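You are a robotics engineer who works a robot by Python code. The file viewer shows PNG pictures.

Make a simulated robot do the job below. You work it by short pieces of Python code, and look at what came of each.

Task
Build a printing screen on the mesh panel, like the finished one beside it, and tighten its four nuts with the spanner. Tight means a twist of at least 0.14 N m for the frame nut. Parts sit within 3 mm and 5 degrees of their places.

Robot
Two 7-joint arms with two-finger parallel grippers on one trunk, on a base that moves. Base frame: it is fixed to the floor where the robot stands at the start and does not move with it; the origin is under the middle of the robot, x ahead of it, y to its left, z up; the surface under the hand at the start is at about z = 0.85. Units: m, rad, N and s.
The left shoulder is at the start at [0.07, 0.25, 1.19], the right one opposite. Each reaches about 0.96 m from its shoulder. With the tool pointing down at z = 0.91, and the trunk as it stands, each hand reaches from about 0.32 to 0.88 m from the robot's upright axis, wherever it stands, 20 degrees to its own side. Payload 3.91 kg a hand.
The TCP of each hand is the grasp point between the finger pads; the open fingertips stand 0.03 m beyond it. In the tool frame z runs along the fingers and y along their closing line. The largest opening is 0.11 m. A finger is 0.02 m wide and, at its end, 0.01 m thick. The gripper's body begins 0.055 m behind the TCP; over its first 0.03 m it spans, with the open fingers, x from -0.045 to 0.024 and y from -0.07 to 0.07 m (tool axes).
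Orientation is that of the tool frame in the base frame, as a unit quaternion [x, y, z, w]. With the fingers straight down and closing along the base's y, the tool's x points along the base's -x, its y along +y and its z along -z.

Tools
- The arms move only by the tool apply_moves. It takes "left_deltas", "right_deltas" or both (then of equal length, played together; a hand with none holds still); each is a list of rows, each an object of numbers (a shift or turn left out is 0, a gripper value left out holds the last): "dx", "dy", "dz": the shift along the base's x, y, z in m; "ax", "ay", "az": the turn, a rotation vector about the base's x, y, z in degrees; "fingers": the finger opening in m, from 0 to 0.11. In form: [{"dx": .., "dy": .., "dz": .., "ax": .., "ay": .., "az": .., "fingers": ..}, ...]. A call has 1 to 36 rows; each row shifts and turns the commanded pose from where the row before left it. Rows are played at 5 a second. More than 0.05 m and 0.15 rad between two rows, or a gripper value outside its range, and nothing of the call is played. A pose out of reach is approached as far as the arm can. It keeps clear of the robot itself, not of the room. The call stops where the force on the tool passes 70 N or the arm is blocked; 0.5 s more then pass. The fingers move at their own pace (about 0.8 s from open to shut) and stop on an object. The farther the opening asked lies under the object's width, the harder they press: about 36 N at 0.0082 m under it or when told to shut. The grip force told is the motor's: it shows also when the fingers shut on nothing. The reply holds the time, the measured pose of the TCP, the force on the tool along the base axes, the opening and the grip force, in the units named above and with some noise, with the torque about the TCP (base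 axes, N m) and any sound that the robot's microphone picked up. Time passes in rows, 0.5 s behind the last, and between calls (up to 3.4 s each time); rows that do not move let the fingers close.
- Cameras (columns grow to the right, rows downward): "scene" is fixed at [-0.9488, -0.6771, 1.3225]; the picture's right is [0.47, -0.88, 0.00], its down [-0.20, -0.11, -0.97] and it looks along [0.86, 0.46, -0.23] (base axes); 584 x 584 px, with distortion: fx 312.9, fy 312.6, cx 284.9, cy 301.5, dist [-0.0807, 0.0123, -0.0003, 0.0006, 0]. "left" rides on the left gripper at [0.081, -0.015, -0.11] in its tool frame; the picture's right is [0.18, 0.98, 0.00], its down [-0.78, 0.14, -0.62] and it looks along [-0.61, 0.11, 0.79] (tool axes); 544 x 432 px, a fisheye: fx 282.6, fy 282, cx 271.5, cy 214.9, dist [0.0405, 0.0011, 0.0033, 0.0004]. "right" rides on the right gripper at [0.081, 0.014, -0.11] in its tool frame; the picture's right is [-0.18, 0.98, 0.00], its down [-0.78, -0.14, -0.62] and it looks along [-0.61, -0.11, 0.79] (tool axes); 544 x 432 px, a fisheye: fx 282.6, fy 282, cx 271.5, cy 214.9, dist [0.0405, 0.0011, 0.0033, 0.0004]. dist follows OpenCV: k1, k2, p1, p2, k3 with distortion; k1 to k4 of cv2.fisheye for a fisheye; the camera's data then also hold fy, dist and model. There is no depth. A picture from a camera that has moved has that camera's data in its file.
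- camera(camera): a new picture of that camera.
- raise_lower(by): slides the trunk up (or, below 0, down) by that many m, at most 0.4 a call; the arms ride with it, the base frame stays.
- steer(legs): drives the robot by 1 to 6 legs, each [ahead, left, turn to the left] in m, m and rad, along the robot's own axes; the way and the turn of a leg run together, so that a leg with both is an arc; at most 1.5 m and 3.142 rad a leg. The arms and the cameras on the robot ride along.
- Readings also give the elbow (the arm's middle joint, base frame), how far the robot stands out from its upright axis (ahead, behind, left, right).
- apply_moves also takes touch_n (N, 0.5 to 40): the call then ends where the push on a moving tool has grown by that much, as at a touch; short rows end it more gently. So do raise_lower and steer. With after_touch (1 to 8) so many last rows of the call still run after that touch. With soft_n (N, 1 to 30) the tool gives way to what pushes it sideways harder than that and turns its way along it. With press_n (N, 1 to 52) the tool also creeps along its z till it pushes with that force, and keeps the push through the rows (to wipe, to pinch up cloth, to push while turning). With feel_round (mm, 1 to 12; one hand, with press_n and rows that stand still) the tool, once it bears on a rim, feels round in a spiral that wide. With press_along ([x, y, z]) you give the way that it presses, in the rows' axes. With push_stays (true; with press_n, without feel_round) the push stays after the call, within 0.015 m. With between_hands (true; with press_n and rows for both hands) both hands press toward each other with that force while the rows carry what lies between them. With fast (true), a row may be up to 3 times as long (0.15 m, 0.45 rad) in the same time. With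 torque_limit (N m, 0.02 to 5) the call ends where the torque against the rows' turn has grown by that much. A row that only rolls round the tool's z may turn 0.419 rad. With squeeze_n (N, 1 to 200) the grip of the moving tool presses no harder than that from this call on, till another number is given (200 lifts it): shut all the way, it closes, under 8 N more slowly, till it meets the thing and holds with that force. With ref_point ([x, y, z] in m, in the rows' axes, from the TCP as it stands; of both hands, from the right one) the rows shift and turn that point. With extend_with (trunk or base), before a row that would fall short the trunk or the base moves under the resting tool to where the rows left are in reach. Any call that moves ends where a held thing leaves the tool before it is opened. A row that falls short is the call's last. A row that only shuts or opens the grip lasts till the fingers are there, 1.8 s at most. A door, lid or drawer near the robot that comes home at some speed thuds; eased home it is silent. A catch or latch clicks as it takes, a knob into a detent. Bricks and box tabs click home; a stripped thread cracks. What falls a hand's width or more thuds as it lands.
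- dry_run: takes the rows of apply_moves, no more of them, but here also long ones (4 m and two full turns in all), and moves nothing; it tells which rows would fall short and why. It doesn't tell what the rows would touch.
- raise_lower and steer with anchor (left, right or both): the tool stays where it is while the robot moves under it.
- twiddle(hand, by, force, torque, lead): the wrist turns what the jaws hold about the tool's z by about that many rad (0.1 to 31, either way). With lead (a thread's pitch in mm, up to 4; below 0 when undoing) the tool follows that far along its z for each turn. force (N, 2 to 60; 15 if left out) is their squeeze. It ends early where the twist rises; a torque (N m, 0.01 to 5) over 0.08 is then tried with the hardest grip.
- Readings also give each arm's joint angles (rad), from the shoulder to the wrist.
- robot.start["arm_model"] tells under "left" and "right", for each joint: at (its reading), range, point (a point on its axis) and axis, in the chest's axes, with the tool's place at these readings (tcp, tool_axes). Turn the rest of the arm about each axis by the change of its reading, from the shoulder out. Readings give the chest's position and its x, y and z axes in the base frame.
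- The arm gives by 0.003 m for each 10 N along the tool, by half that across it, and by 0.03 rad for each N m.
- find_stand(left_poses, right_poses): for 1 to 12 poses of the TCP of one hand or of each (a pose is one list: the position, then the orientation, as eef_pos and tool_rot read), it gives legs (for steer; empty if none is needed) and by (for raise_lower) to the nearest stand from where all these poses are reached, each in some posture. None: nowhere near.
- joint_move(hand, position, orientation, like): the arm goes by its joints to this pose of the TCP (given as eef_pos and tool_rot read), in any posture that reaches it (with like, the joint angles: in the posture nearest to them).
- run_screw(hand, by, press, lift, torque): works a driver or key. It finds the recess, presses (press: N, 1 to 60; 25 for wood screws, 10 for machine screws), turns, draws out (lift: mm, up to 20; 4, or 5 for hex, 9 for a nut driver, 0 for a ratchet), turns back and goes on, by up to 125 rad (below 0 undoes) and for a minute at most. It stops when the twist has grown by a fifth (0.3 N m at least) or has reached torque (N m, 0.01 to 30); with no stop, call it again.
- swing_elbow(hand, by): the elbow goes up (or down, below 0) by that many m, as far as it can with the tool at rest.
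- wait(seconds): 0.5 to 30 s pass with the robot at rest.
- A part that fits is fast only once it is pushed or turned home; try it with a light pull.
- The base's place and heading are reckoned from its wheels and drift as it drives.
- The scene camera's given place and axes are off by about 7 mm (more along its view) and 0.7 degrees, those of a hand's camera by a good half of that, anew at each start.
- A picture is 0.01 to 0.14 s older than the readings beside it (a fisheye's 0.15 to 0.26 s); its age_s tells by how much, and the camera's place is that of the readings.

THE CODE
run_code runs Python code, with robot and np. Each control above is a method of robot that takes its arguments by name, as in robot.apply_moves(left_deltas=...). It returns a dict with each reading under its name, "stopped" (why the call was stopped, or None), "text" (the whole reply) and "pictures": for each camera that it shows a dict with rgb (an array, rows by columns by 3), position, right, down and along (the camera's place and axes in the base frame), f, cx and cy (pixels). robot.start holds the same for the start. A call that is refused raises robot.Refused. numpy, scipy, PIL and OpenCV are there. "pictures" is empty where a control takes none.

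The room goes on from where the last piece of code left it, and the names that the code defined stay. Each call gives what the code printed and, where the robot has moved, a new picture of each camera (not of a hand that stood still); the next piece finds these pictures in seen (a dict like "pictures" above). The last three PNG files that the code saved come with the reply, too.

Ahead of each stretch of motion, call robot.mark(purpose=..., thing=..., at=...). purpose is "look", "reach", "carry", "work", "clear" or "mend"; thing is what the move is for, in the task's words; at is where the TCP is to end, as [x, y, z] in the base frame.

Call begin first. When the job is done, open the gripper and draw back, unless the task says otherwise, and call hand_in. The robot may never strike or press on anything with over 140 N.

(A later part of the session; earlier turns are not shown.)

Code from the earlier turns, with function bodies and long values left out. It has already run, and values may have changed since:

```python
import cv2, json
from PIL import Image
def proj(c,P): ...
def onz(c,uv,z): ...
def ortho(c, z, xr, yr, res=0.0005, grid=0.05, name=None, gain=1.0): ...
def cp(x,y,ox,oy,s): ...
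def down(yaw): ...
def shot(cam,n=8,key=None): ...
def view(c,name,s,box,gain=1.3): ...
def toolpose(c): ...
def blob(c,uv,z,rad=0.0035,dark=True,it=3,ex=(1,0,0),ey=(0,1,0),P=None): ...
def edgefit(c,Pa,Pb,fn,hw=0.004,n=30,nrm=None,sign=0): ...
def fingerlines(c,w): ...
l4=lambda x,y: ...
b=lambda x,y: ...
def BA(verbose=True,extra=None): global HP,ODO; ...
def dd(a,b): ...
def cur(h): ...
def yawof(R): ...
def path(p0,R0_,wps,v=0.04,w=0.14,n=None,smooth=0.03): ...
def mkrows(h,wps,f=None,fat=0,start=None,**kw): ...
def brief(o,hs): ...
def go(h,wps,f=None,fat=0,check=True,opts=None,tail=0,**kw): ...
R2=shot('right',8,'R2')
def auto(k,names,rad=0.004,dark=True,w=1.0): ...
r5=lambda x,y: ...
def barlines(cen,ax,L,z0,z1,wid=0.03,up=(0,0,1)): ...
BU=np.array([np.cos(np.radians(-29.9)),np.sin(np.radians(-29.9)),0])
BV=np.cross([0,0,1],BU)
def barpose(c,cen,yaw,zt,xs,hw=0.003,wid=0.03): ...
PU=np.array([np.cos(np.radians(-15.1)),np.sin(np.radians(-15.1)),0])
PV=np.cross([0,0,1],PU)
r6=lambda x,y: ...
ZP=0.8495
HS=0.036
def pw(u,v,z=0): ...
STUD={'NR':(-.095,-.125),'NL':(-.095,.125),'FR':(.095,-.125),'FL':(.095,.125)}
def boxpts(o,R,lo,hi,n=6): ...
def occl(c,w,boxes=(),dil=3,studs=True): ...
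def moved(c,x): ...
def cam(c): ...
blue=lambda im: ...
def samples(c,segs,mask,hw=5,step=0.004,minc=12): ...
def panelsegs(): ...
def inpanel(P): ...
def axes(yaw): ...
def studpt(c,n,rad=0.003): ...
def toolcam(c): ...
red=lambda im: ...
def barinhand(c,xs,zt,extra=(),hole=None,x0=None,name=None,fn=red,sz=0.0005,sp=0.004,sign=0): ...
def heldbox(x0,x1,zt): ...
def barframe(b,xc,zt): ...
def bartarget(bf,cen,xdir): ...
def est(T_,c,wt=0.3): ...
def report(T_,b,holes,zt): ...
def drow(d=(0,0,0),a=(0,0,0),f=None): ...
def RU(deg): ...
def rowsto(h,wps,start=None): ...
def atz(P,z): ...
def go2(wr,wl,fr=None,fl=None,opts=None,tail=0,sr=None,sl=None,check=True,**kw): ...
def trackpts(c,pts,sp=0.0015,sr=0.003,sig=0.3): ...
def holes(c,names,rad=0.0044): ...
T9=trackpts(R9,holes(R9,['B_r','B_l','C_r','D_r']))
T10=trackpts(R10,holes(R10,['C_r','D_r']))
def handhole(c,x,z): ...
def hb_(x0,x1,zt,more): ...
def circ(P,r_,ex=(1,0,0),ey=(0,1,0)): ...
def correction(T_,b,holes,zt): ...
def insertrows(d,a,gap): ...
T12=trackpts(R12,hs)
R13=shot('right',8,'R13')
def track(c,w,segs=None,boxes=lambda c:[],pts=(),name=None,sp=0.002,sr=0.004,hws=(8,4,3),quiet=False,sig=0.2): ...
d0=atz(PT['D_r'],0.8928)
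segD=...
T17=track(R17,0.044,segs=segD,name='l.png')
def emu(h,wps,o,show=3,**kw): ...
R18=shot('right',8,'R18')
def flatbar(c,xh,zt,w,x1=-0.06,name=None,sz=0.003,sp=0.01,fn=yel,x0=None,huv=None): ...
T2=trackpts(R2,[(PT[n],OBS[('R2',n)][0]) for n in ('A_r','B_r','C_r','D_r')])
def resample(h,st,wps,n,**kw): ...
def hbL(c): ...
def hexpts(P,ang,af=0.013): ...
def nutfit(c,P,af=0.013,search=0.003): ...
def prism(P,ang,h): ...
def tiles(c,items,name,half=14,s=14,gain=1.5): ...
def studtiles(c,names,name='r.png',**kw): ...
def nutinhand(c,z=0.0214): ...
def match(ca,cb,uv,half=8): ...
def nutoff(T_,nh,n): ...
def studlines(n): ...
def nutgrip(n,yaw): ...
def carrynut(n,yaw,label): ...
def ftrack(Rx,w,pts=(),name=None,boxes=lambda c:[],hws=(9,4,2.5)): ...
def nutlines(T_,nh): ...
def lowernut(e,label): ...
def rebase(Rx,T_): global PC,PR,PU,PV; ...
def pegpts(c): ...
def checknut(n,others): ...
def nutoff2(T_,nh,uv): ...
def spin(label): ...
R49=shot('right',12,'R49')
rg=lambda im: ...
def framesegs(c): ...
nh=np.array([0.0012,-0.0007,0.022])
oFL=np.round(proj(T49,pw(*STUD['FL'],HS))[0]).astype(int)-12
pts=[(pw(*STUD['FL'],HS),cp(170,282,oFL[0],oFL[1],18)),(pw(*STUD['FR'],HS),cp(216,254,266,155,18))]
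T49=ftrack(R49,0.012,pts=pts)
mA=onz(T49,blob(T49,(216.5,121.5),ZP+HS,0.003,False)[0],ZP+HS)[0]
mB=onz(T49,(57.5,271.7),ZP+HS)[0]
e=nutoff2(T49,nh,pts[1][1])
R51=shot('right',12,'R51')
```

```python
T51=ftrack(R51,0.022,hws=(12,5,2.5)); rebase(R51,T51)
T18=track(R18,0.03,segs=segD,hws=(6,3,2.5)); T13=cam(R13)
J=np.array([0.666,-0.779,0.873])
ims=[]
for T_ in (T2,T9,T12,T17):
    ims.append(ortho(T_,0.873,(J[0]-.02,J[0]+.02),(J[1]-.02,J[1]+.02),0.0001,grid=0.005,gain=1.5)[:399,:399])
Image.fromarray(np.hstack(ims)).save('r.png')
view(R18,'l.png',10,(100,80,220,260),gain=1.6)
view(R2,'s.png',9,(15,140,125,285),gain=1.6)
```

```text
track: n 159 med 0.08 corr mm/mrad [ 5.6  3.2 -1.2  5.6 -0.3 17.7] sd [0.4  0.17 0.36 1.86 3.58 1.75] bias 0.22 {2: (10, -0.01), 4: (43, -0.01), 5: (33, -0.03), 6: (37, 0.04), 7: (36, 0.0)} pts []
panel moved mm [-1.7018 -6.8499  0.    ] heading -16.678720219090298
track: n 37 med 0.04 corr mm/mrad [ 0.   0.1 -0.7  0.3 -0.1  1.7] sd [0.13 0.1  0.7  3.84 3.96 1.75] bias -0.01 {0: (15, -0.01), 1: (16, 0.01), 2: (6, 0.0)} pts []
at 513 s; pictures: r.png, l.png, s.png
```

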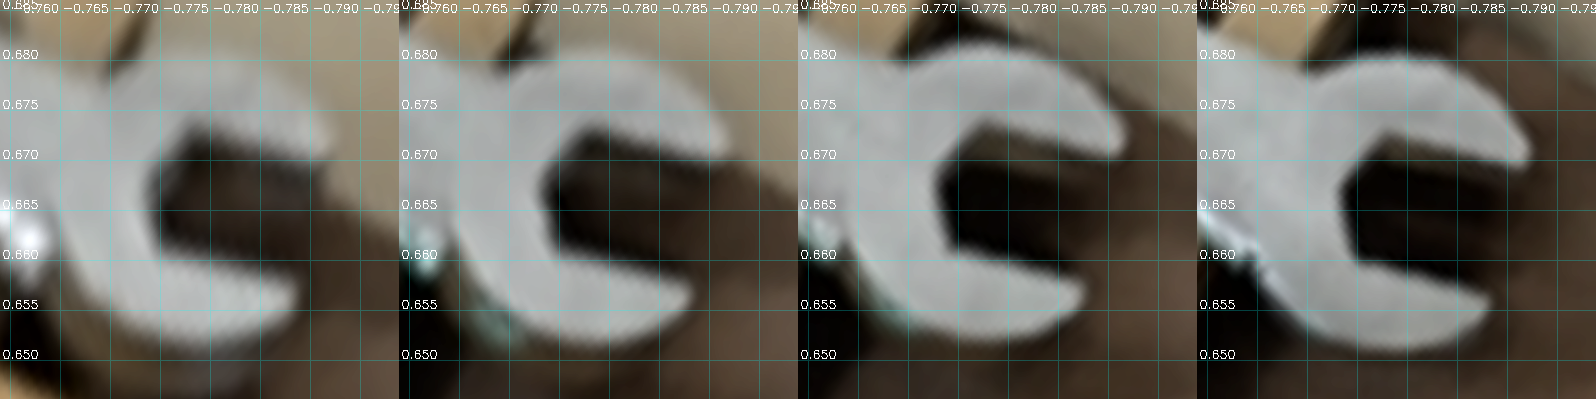

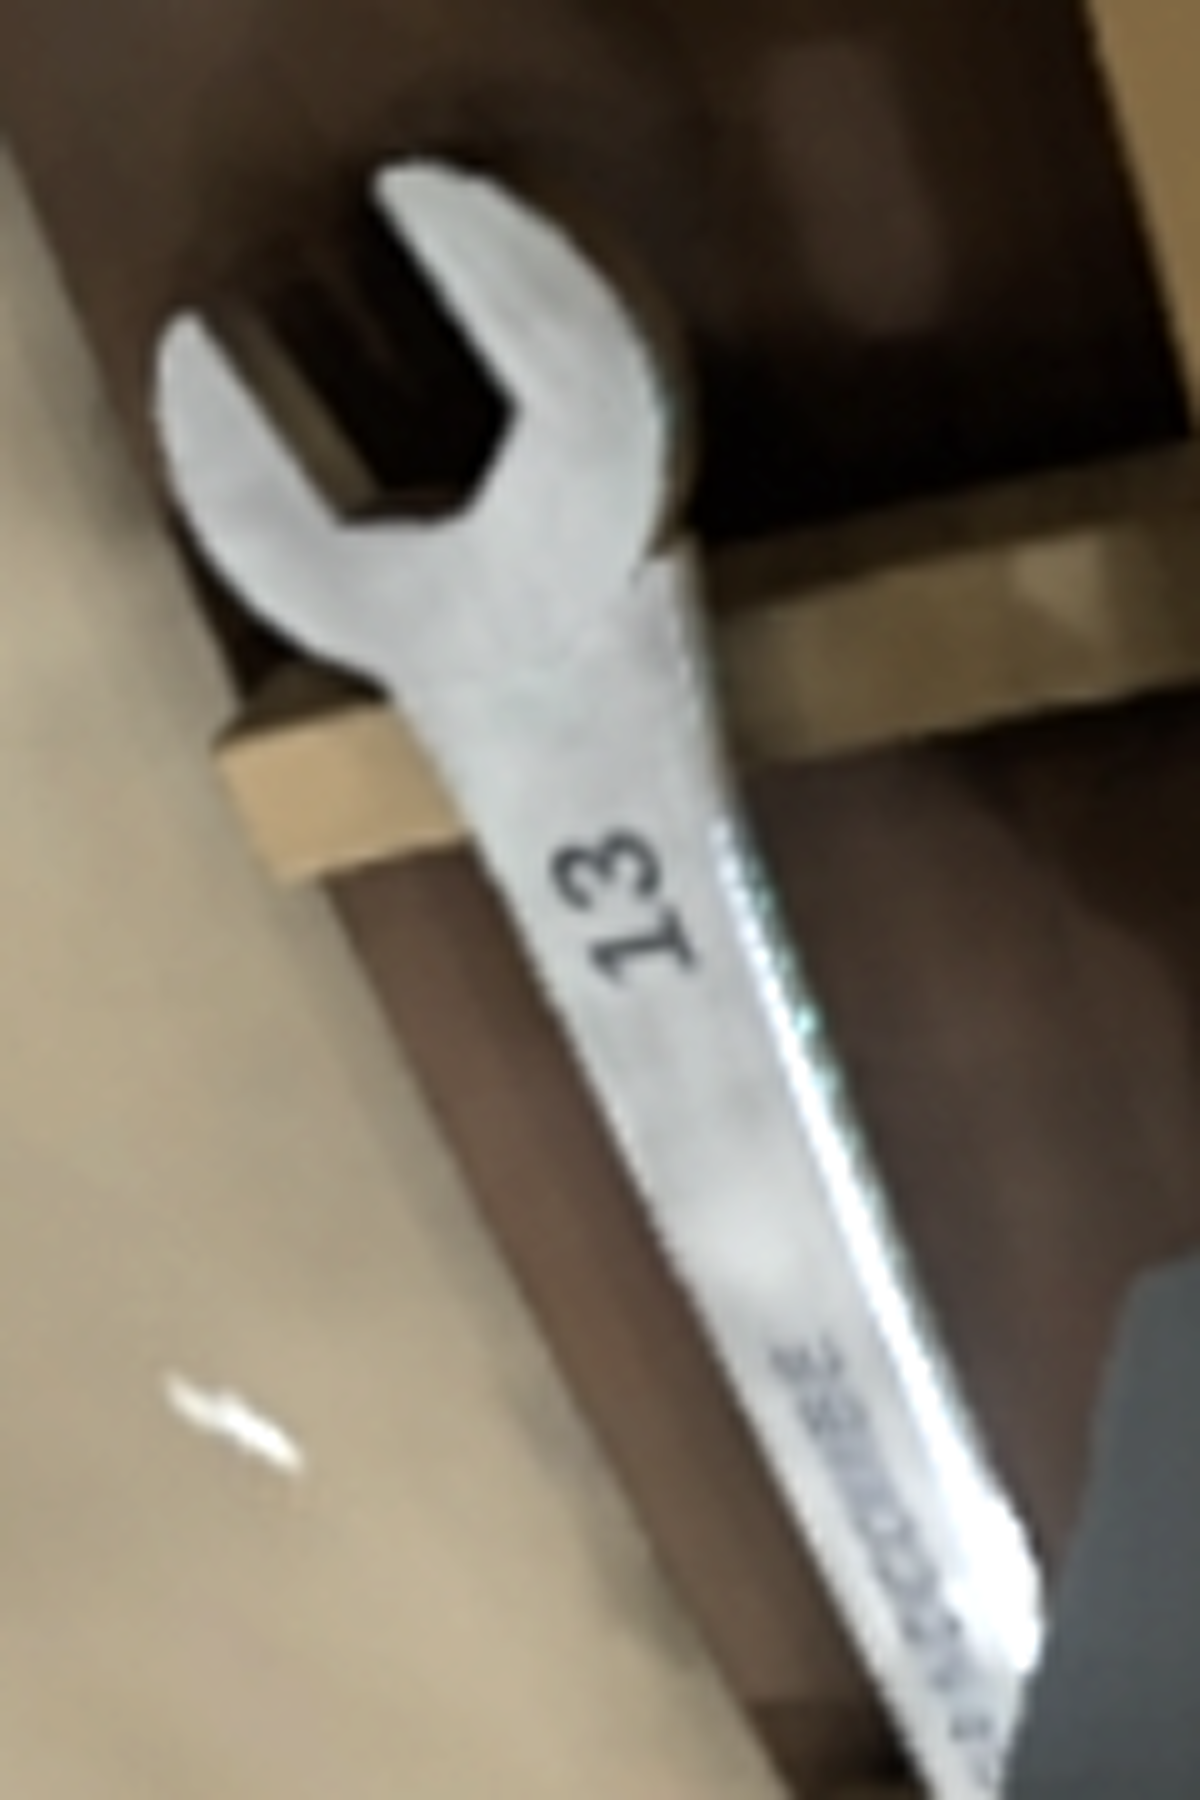

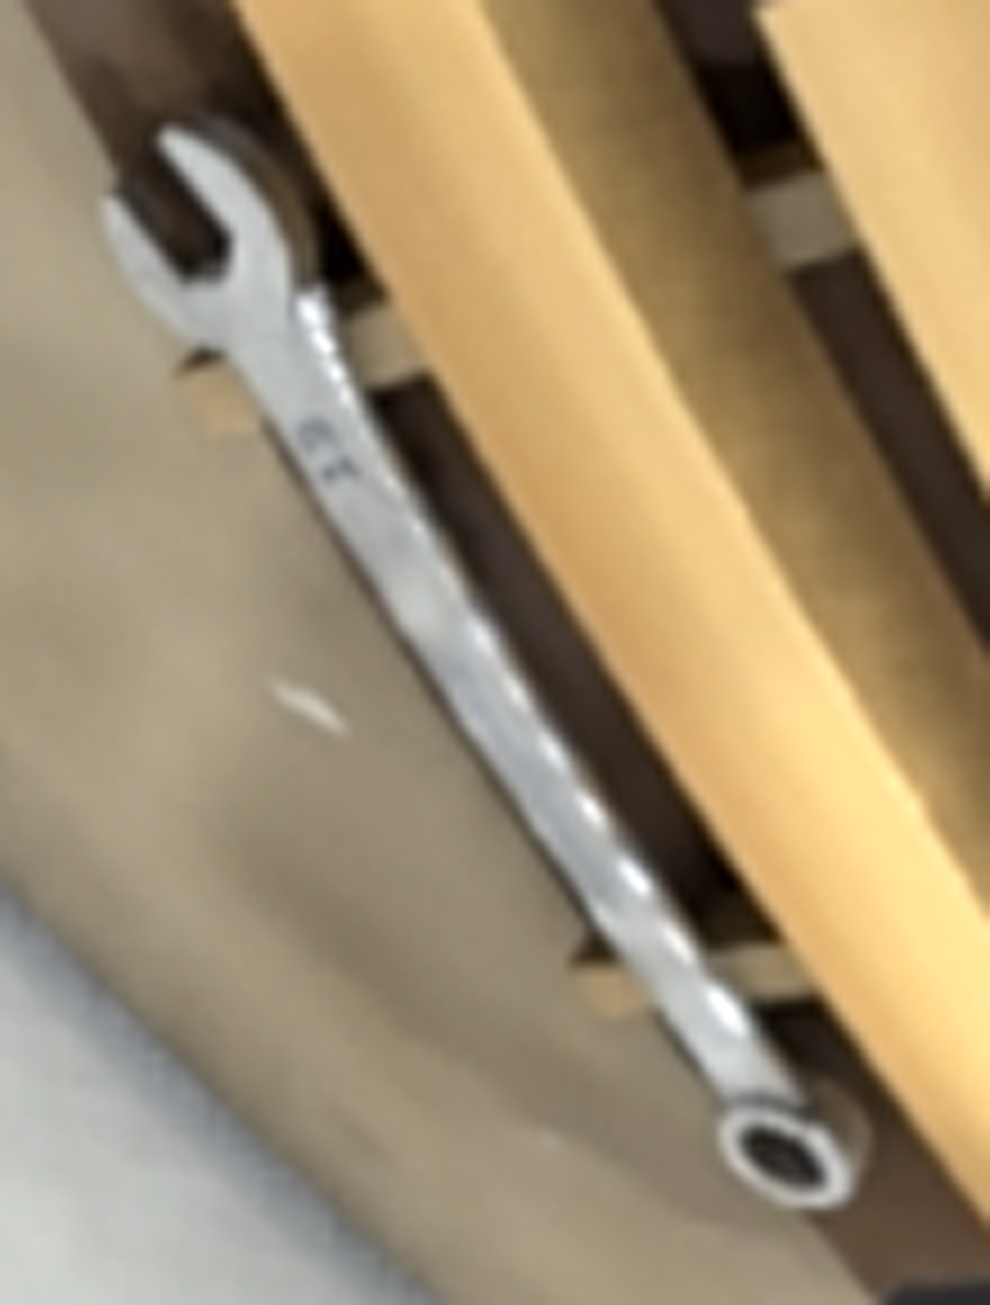

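```python
SG=np.array([0.7030,-0.7138,0.8976])
p,R=cur('right')
robot.mark(purpose='reach',thing='spanner',at=[float(a) for a in SG])
o=go('right',[(atz(p,0.955),R),(atz(SG,0.955)+PV*0.02,down(60.4)),(atz(SG,0.92),down(60.4))],f=0.03,fat=3,v=0.04,smooth=0.02,tail=2)
```

```text
t 516.4 stopped: None
   left_mean force [0.05, 0.01, -0.1]
   right_mean force [-0.05, -0.35, -0.37]
   right joints allow a turn about the tool's z of [4.014, -1.92]
  right pose [ 0.7035 -0.7134  0.9202] ypr [60.36 -0.19  0.41] read [0.7024, -0.7147, 0.9195] F [-0.4, -0.1, -0.1] T [0.0, -0.05, 0.01] w 0.0297 g 0.1
   q [1.068, 1.072, -1.005, 1.276, 1.321, -1.602, -1.068] elbow [0.3284, -0.6892, 1.0999]
at 516 s; pictures: scene, right
```

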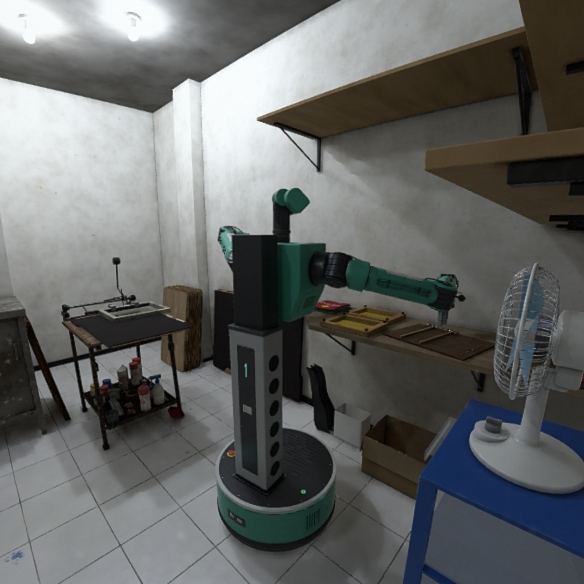

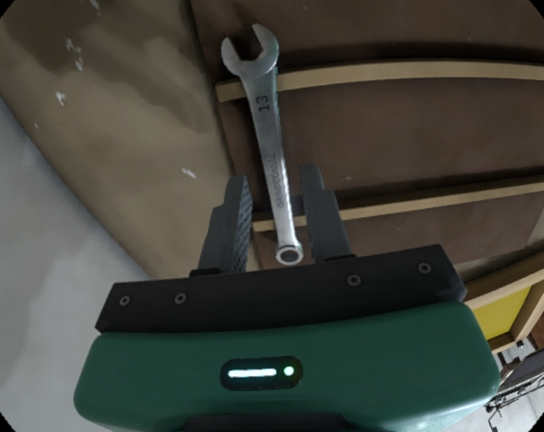

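```python
R52=shot('right',12,'R52'); c=cam(R52); p,R=c['tool']
def toolortho(c,z,xr,yr,res,name=None,gain=1.3,grid=0.005,lines=()):
    # picture: up = tool +x, right = tool +y
    d=toolcam(c); xs=np.arange(xr[1],xr[0],-res); ys=np.arange(yr[0],yr[1],res); Y,X=np.meshgrid(ys,xs)
    uv=proj(d,np.c_[X.ravel(),Y.ravel(),np.full(X.size,z)]).astype(np.float32)
    im=np.clip(cv2.remap(c['rgbf'],uv[:,0].reshape(X.shape),uv[:,1].reshape(X.shape),cv2.INTER_CUBIC)*gain,0,255).astype(np.uint8)
    if grid:
        ov=im.copy()
        for g in np.arange(np.ceil(xr[0]/grid)*grid,xr[1],grid): r_=int(round((xr[1]-g)/res)); cv2.line(ov,(0,r_),(im.shape[1],r_),(0,255,255),1); cv2.putText(im,'%.0f'%(g*1e3),(2,r_-2),0,0.45,(255,255,0),1)
        for g in np.arange(np.ceil(yr[0]/grid)*grid,yr[1],grid): q=int(round((g-yr[0])/res)); cv2.line(ov,(q,0),(q,im.shape[0]),(0,255,255),1); cv2.putText(im,'%.0f'%(g*1e3),(q+2,12),0,0.45,(255,255,0),1)
        im=cv2.addWeighted(im,0.8,ov,0.2,0)
    for L in lines:
        L=np.array(L); cv2.polylines(im,[np.round(np.c_[(L[:,1]-yr[0])/res,(xr[1]-L[:,0])/res]*16).astype(np.int32)],False,(255,0,0),1,cv2.LINE_AA,4)
    if name: Image.fromarray(im).save(name)
    return im
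# depth from the rail spacing seen earlier
railsegs=[]
for v0,sg in ((-0.05,1),(0.05,1)): pass
ra=[inp for inp in onz(T17,[cp(1000,259,0,0,3),cp(1000,299,0,0,3),cp(1200,566,0,0,3),cp(1200,597,0,0,3)],0.8688)]
print([(q-d0)@BV for q in ra])
zs=p[2]-0.8735; print(zs)
toolortho(R52,zs,(-0.09,0.10),(-0.035,0.035),0.00015,'r.png',grid=0.01)
```

```text
[np.float64(0.06867701273467522), np.float64(0.07867030246316656), np.float64(0.16464079914576352), np.float64(0.17619736735681132)]
0.046727419594223996
at 516 s; pictures: r.png
```

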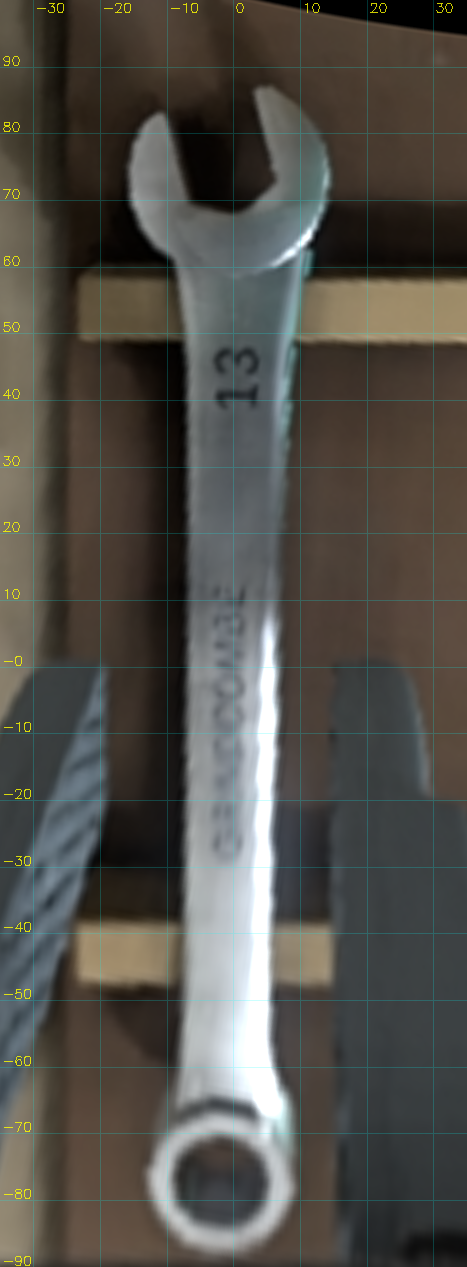

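```python
def railx(T_,z,u0,u1):
    out=[]
    for v0 in (0.0737,0.171):
        e=[]
        for sg in (-1,1):
            a=atz(d0,z)+BV*(v0+sg*0.005)+BU*u0; b=atz(d0,z)+BV*(v0+sg*0.005)+BU*u1
            E=edgefit(T_,a,b,red,hw=0.004,n=10,nrm=BV,sign=-sg); e.append(np.median((E-d0)@BV))
        out.append(e)
    return np.array(out)
for nm,T_,u0,u1 in (('T2',T2,-0.21,-0.2),('T9',T9,-0.2,-0.17),('T10',T10,-0.2,-0.17),('T12',T12,-0.16,-0.11),('T17',T17,-0.12,-0.06),('T18',T18,-0.12,-0.06),('52',cam(R52),-0.06,-0.01)):
    for z in (0.8688,):
        e=railx(T_,z,u0,u1); print(nm,z,np.round(e.ravel()*1e3,1),'spacing',round((e[1].mean()-e[0].mean())*1e3,1),'cam z',round(T_['position'][2],3))
```

```text
T2 0.8688 [ 69.8  79.2 168.9 178.1] spacing 99.0 cam z 1.084
T9 0.8688 [ 69.6  79.3 169.3 179. ] spacing 99.7 cam z 1.074
T10 0.8688 [ 69.9  79.4 168.3 177.8] spacing 98.4 cam z 1.011
T12 0.8688 [ 69.8  79.5 169.  178.7] spacing 99.2 cam z 1.072
T17 0.8688 [ 68.8  78.4 167.4 177.1] spacing 98.6 cam z 1.073
T18 0.8688 [ 69.   78.5 167.5 177.2] spacing 98.6 cam z 1.008
52 0.8688 [ 72.1  81.8 163.9 179.9] spacing 95.0 cam z 1.029
at 516 s; pictures: none, as the robot has not moved
```

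```python
import inspect
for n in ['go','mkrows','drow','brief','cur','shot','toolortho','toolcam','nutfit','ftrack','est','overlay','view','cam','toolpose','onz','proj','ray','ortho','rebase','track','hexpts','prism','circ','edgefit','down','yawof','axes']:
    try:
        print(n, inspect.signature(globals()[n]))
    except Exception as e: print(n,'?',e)
R53=shot('right',3)
print(R53.keys())
view(R53,'r53.png',2)
S=shot('scene',2)
view(S,'s.png',2)
print(cur('right'))
```

```text
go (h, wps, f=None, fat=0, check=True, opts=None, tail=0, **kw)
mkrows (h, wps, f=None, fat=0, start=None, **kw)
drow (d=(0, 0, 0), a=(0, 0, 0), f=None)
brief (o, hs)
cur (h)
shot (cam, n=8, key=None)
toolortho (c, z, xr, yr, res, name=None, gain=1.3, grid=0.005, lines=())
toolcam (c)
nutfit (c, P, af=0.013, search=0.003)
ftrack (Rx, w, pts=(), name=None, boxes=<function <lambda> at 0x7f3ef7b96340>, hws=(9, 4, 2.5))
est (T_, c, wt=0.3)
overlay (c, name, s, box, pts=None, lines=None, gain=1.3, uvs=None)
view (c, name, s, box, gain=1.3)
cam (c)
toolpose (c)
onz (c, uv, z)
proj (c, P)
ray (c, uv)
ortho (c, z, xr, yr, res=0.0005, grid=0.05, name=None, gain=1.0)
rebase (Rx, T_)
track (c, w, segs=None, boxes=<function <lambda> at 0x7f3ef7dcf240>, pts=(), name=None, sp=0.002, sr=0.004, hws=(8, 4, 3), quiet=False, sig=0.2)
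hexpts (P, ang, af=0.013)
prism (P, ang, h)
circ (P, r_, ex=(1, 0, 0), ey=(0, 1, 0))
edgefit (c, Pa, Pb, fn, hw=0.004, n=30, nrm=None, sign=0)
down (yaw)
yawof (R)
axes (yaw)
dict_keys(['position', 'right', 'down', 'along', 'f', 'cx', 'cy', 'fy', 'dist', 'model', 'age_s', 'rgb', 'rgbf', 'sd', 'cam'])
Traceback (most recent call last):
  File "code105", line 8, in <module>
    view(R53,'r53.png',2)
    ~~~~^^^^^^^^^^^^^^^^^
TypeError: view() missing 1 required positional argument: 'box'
at 516 s; pictures: none, as the robot has not moved
```

```python
view(R53,'r53.png',2,(0,0,544,432))
S=shot('scene',2)
view(S,'s.png',2,(0,0,584,584))
toolortho(R53,0.0467,(-0.1,0.11),(-0.05,0.05),0.0002,'to.png')
print(cur('right'))
import dis
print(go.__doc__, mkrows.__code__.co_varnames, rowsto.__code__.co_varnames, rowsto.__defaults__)
```

```text
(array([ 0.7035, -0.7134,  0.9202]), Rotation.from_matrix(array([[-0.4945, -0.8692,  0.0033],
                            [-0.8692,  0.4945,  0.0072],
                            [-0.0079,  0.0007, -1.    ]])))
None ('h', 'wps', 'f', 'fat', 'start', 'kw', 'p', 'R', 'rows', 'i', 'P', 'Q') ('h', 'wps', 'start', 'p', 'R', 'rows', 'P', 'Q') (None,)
at 516 s; pictures: r53.png, s.png, to.png
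```

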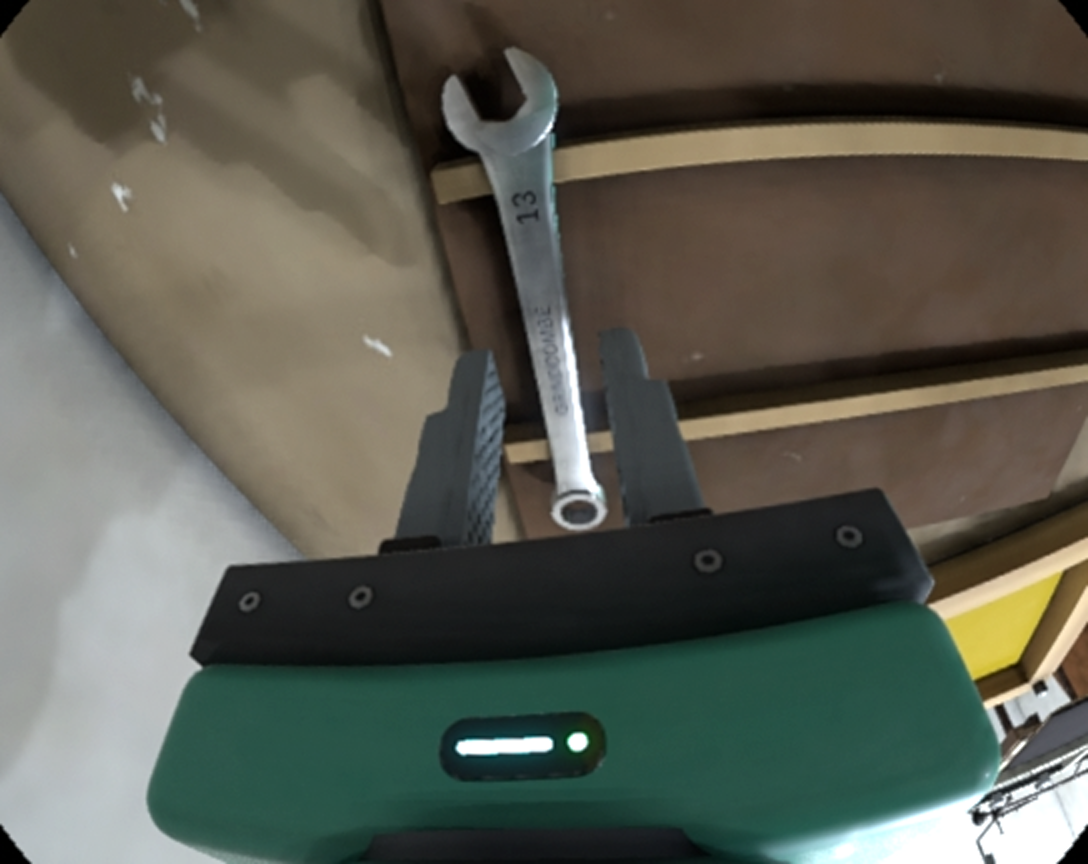

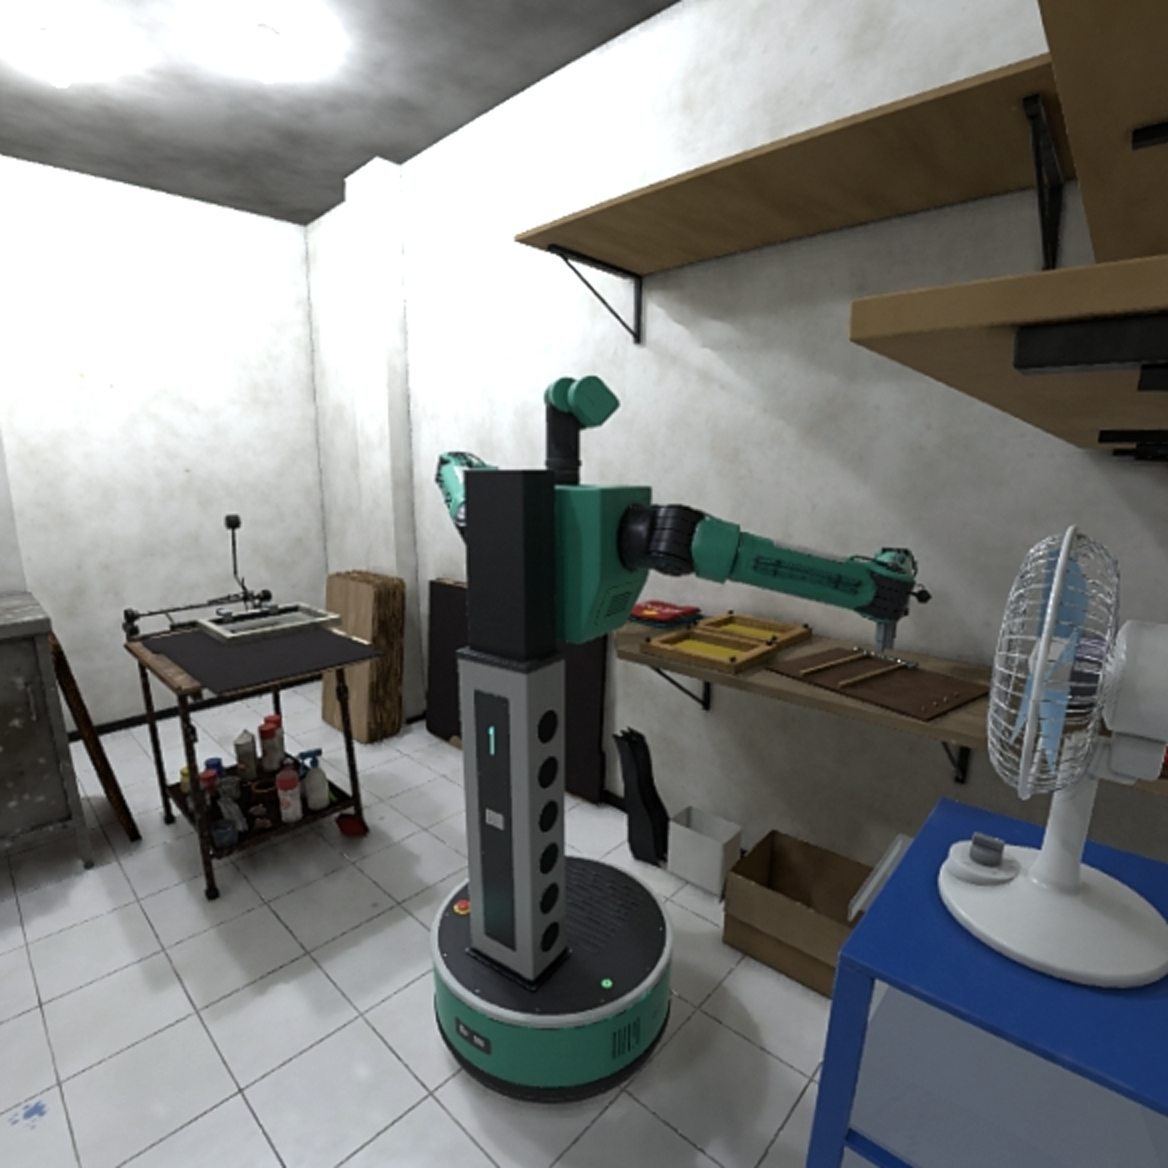

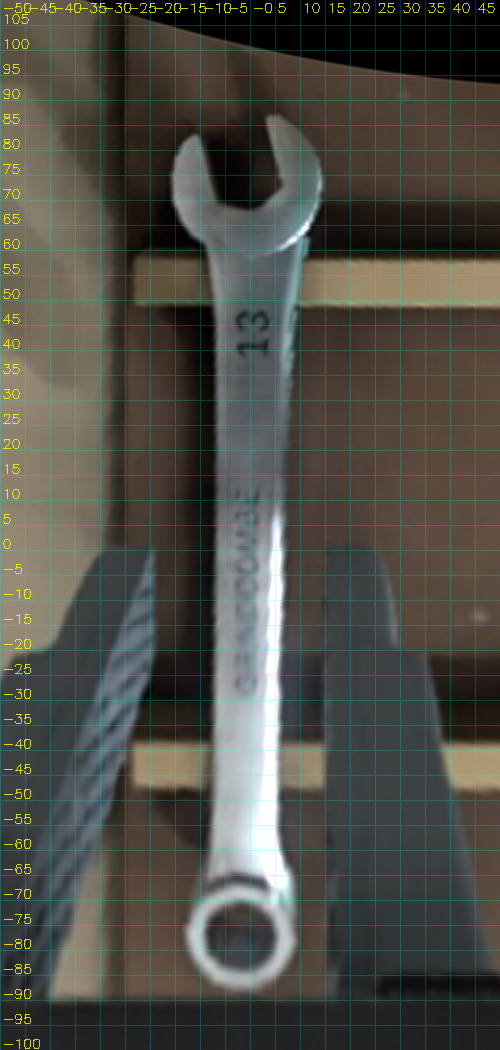

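```python
robot.mark(purpose='reach',thing='spanner',at=[float(x) for x in SG])
rows=[drow((0,0,-0.008),(0,0,-0.3)),drow((0,0,-0.008),(0,0,-0.3)),drow((0,0,-0.0045),(0,0,-0.1)),drow((0,0,-0.002))]
print(rows)
o=robot.apply_moves(right_deltas=rows,touch_n=4)
brief(o,['right'])
R54=shot('right',4)
view(R54,'r54.png',3,(160,0,400,300))
toolortho(R54,0.0245,(-0.1,0.11),(-0.05,0.05),0.0002,'to.png')
print(cur('right'))
```

```text
[{'dx': 0.0, 'dy': 0.0, 'dz': -0.008, 'ax': 0.0, 'ay': 0.0, 'az': -0.3}, {'dx': 0.0, 'dy': 0.0, 'dz': -0.008, 'ax': 0.0, 'ay': 0.0, 'az': -0.3}, {'dx': 0.0, 'dy': 0.0, 'dz': -0.0045, 'ax': 0.0, 'ay': 0.0, 'az': -0.1}, {'dx': 0.0, 'dy': 0.0, 'dz': -0.002, 'ax': 0.0, 'ay': 0.0, 'az': 0.0}]
t 517.8 stopped: None
   right joints allow a turn about the tool's z of [4.014, -1.92]
  right pose [ 0.7039 -0.7141  0.8986] ypr [59.86 -0.16  0.55] read [0.704, -0.7143, 0.8975] F [0.2, 0.1, 0.7] T [0.0, -0.01, 0.01] w 0.0297 g 0.1
   q [1.037, 1.059, -1.009, 1.255, 1.312, -1.566, -1.068] elbow [0.3322, -0.688, 1.0979]
(array([ 0.7039, -0.7141,  0.8986]), Rotation.from_matrix(array([[-0.5021, -0.8648,  0.0027],
                            [-0.8647,  0.5021,  0.0096],
                            [-0.0096,  0.0024, -1.    ]])))
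at 518 s; pictures: scene, right, r54.png, to.png
```

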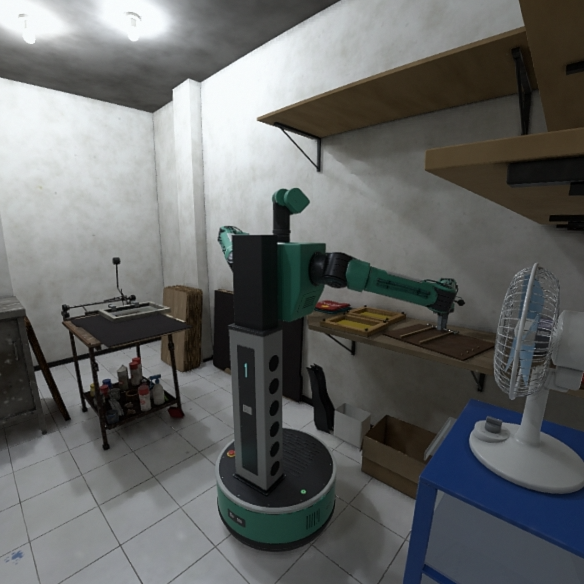

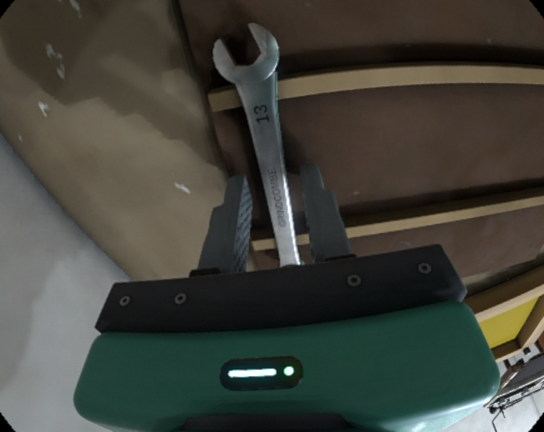

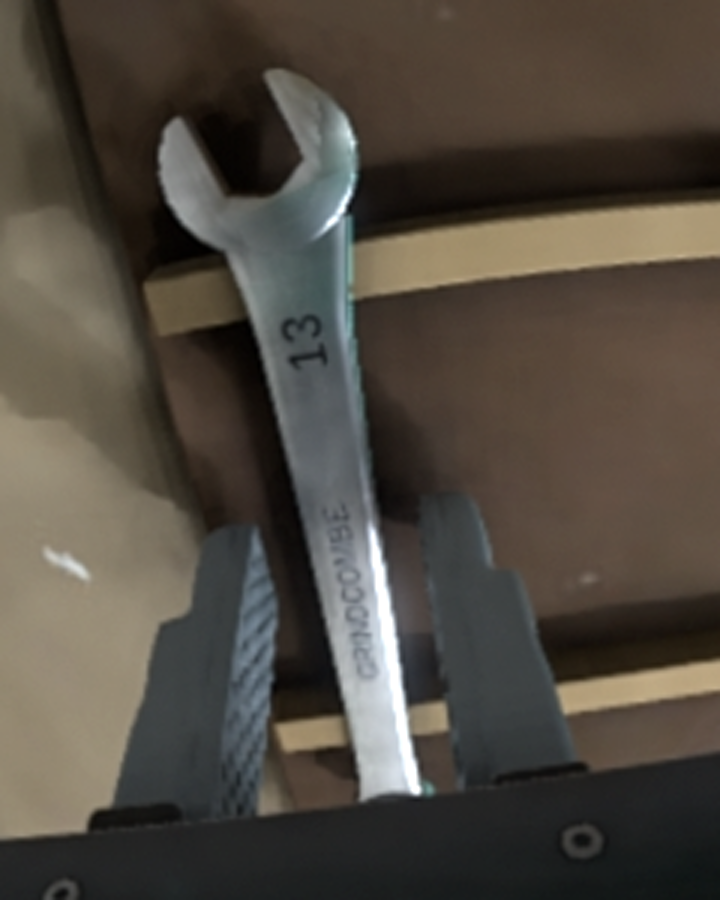

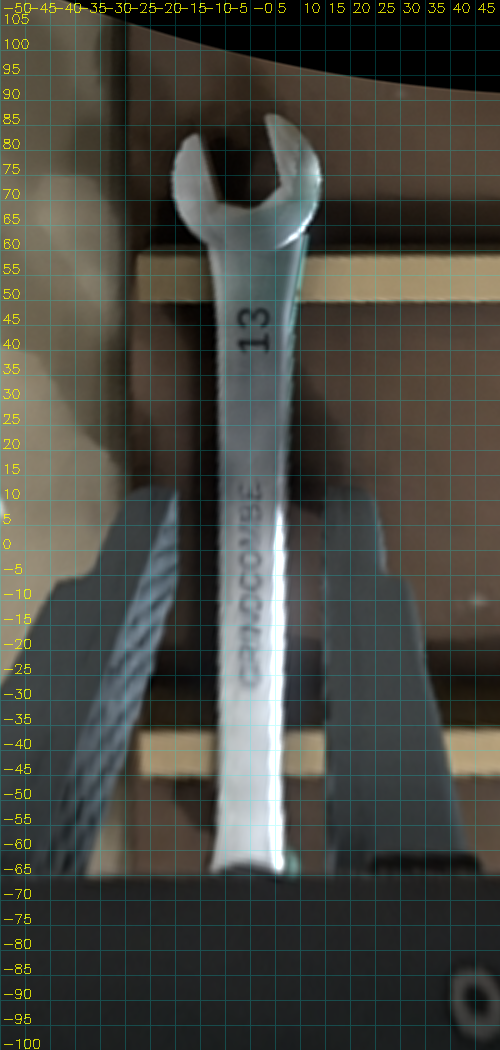

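```python
import cv2
from scipy import ndimage as ndi
def timg(c,z,xr,yr,res):
    tc=toolcam(c)
    xs=np.arange(xr[1],xr[0],-res); ys=np.arange(yr[0],yr[1],res)
    X,Y=np.meshgrid(xs,ys,indexing='ij')
    P=np.stack([X,Y,np.full_like(X,z)],-1).reshape(-1,3)
    uv=proj(tc,P).reshape(X.shape+(2,)).astype(np.float32)
    im=cv2.remap(c['rgbf'].astype(np.float32),uv[...,0],uv[...,1],cv2.INTER_CUBIC)
    return im,xs,ys
def railpos(c,z,ys_):
    im,xs,ys=timg(c,z,(-0.06,0.075),ys_,0.0001)
    g=im[...,0].mean(1); d=ndi.gaussian_filter1d(g,3,order=1)
    out=[]
    for lo,hi in [(0.04,0.07),(-0.055,-0.03)]:
        m=(xs>lo)&(xs<hi)
        out+= [xs[m][np.argmax(d[m])],xs[m][np.argmin(d[m])]]
    return np.round(np.array(out)*1000,2)
for c,z in [(R53,0.0514),(R54,0.0298)]:
    for ys_ in [(0.008,0.013),(0.05,0.06),(0.07,0.09),(0.1,0.12)]:
        r_=railpos(c,z,ys_); print(ys_,r_,r_[1]-r_[3],r_[0]-r_[2])
print(toolpose(R53)[0],toolpose(R54)[0])
```

```text
(0.008, 0.013) [ 57.1  47.8 -42.3 -51.5] 99.3 99.4
(0.05, 0.06) [ 57.2  47.5 -42.4 -51.7] 99.2 99.6
(0.07, 0.09) [ 57.   47.4 -42.4 -51.9] 99.3 99.4
(0.1, 0.12) [ 56.9  47.2 -42.7 -52.1] 99.30000000000001 99.6
(0.008, 0.013) [ 57.7  48.4 -41.  -50.2] 98.6 98.7
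(0.05, 0.06) [ 58.   48.5 -40.6 -49.8] 98.3 98.6
(0.07, 0.09) [ 58.1  48.6 -40.4 -49.7] 98.30000000000001 98.5
(0.1, 0.12) [ 58.2  48.6 -40.3 -49.6] 98.2 98.5
[ 0.7035 -0.7134  0.9202] [ 0.7039 -0.7141  0.8986]
at 518 s; pictures: none, as the robot has not moved
```

```python
rows=[drow((0,0,-0.0022)),drow(),drow(f=0.0)]
o=robot.apply_moves(right_deltas=rows,squeeze_n=200)
brief(o,['right'])
R55=shot('right',4)
view(R55,'r55.png',3,(160,0,400,300))
toolortho(R55,0.0245,(-0.1,0.11),(-0.05,0.05),0.0002,'to.png')
for ys_ in [(0.05,0.06),(0.07,0.09),(0.1,0.12)]:
    r_=railpos(R55,0.029,ys_); print(ys_,r_,r_[1]-r_[3],r_[0]-r_[2])
print(o['text'])
```

```text
t 518.8 stopped: None
   left_mean force [-0.02, 0.32, -0.13]
   right_mean force [0.18, 0.14, 0.11]
   right joints allow a turn about the tool's z of [4.014, -1.92]
  right pose [ 0.7033 -0.7148  0.8953] ypr [59.97 -0.06  0.55] read [0.7038, -0.714, 0.8938] F [0.1, 0.5, -0.2] T [0.01, -0.04, 0.01] w 0.0127 g 36.2
   q [1.033, 1.058, -1.011, 1.25, 1.312, -1.562, -1.07] elbow [0.3319, -0.6841, 1.0952]
(0.05, 0.06) [ 57.7  48.  -43.  -52.4] 100.4 100.7
(0.07, 0.09) [ 57.8  48.  -42.8 -52.3] 100.3 100.6
(0.1, 0.12) [ 57.8  48.1 -42.6 -52.1] 100.2 100.4
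time: 518.8
left_eef_pos: [0.6949, 0.1277, 1.0298]
left_tool_rot: [-0.607, 0.795, 0.001, 0.001]
left_contact_force: [0.9, 0.6, 0.1]
left_mean force: [-0.02, 0.32, -0.13]
left_torque: [-0.01, 0.04, -0.03]
left_width: 0.0384
left_grip_force: 0.1
left_joint angles: [2.145, 0.923, -2.197, 2.068, -1.34, 1.285, -0.688]
left_elbow: [0.5251, 0.4452, 1.3215]
right_eef_pos: [0.7038, -0.714, 0.8938]
right_tool_rot: [-0.501, 0.866, 0.003, 0.003]
right_contact_force: [0.1, 0.5, -0.2]
right_mean force: [0.18, 0.14, 0.11]
right_torque: [0.01, -0.04, 0.01]
right_width: 0.0127
right_grip_force: 36.2
right_joint angles: [1.033, 1.058, -1.011, 1.25, 1.312, -1.562, -1.07]
right_elbow: [0.3319, -0.6841, 1.0952]
right joints allow a turn about the tool's z of: [4.014, -1.92]
trunk travel left (down, up): [-0.625, 0.315]
robot x, y, heading: [0.1626, -0.0692, -0.143]
stands out: [0.692, 0.29, 0.642, 0.668]
chest position: [0.1627, -0.0672, 1.1922]
chest axes: [[0.9898, -0.1422, -0.0036], [0.1422, 0.9898, 0.0007], [0.0035, -0.0012, 1.0]]
at 519 s; pictures: scene, right, r55.png, to.png
```

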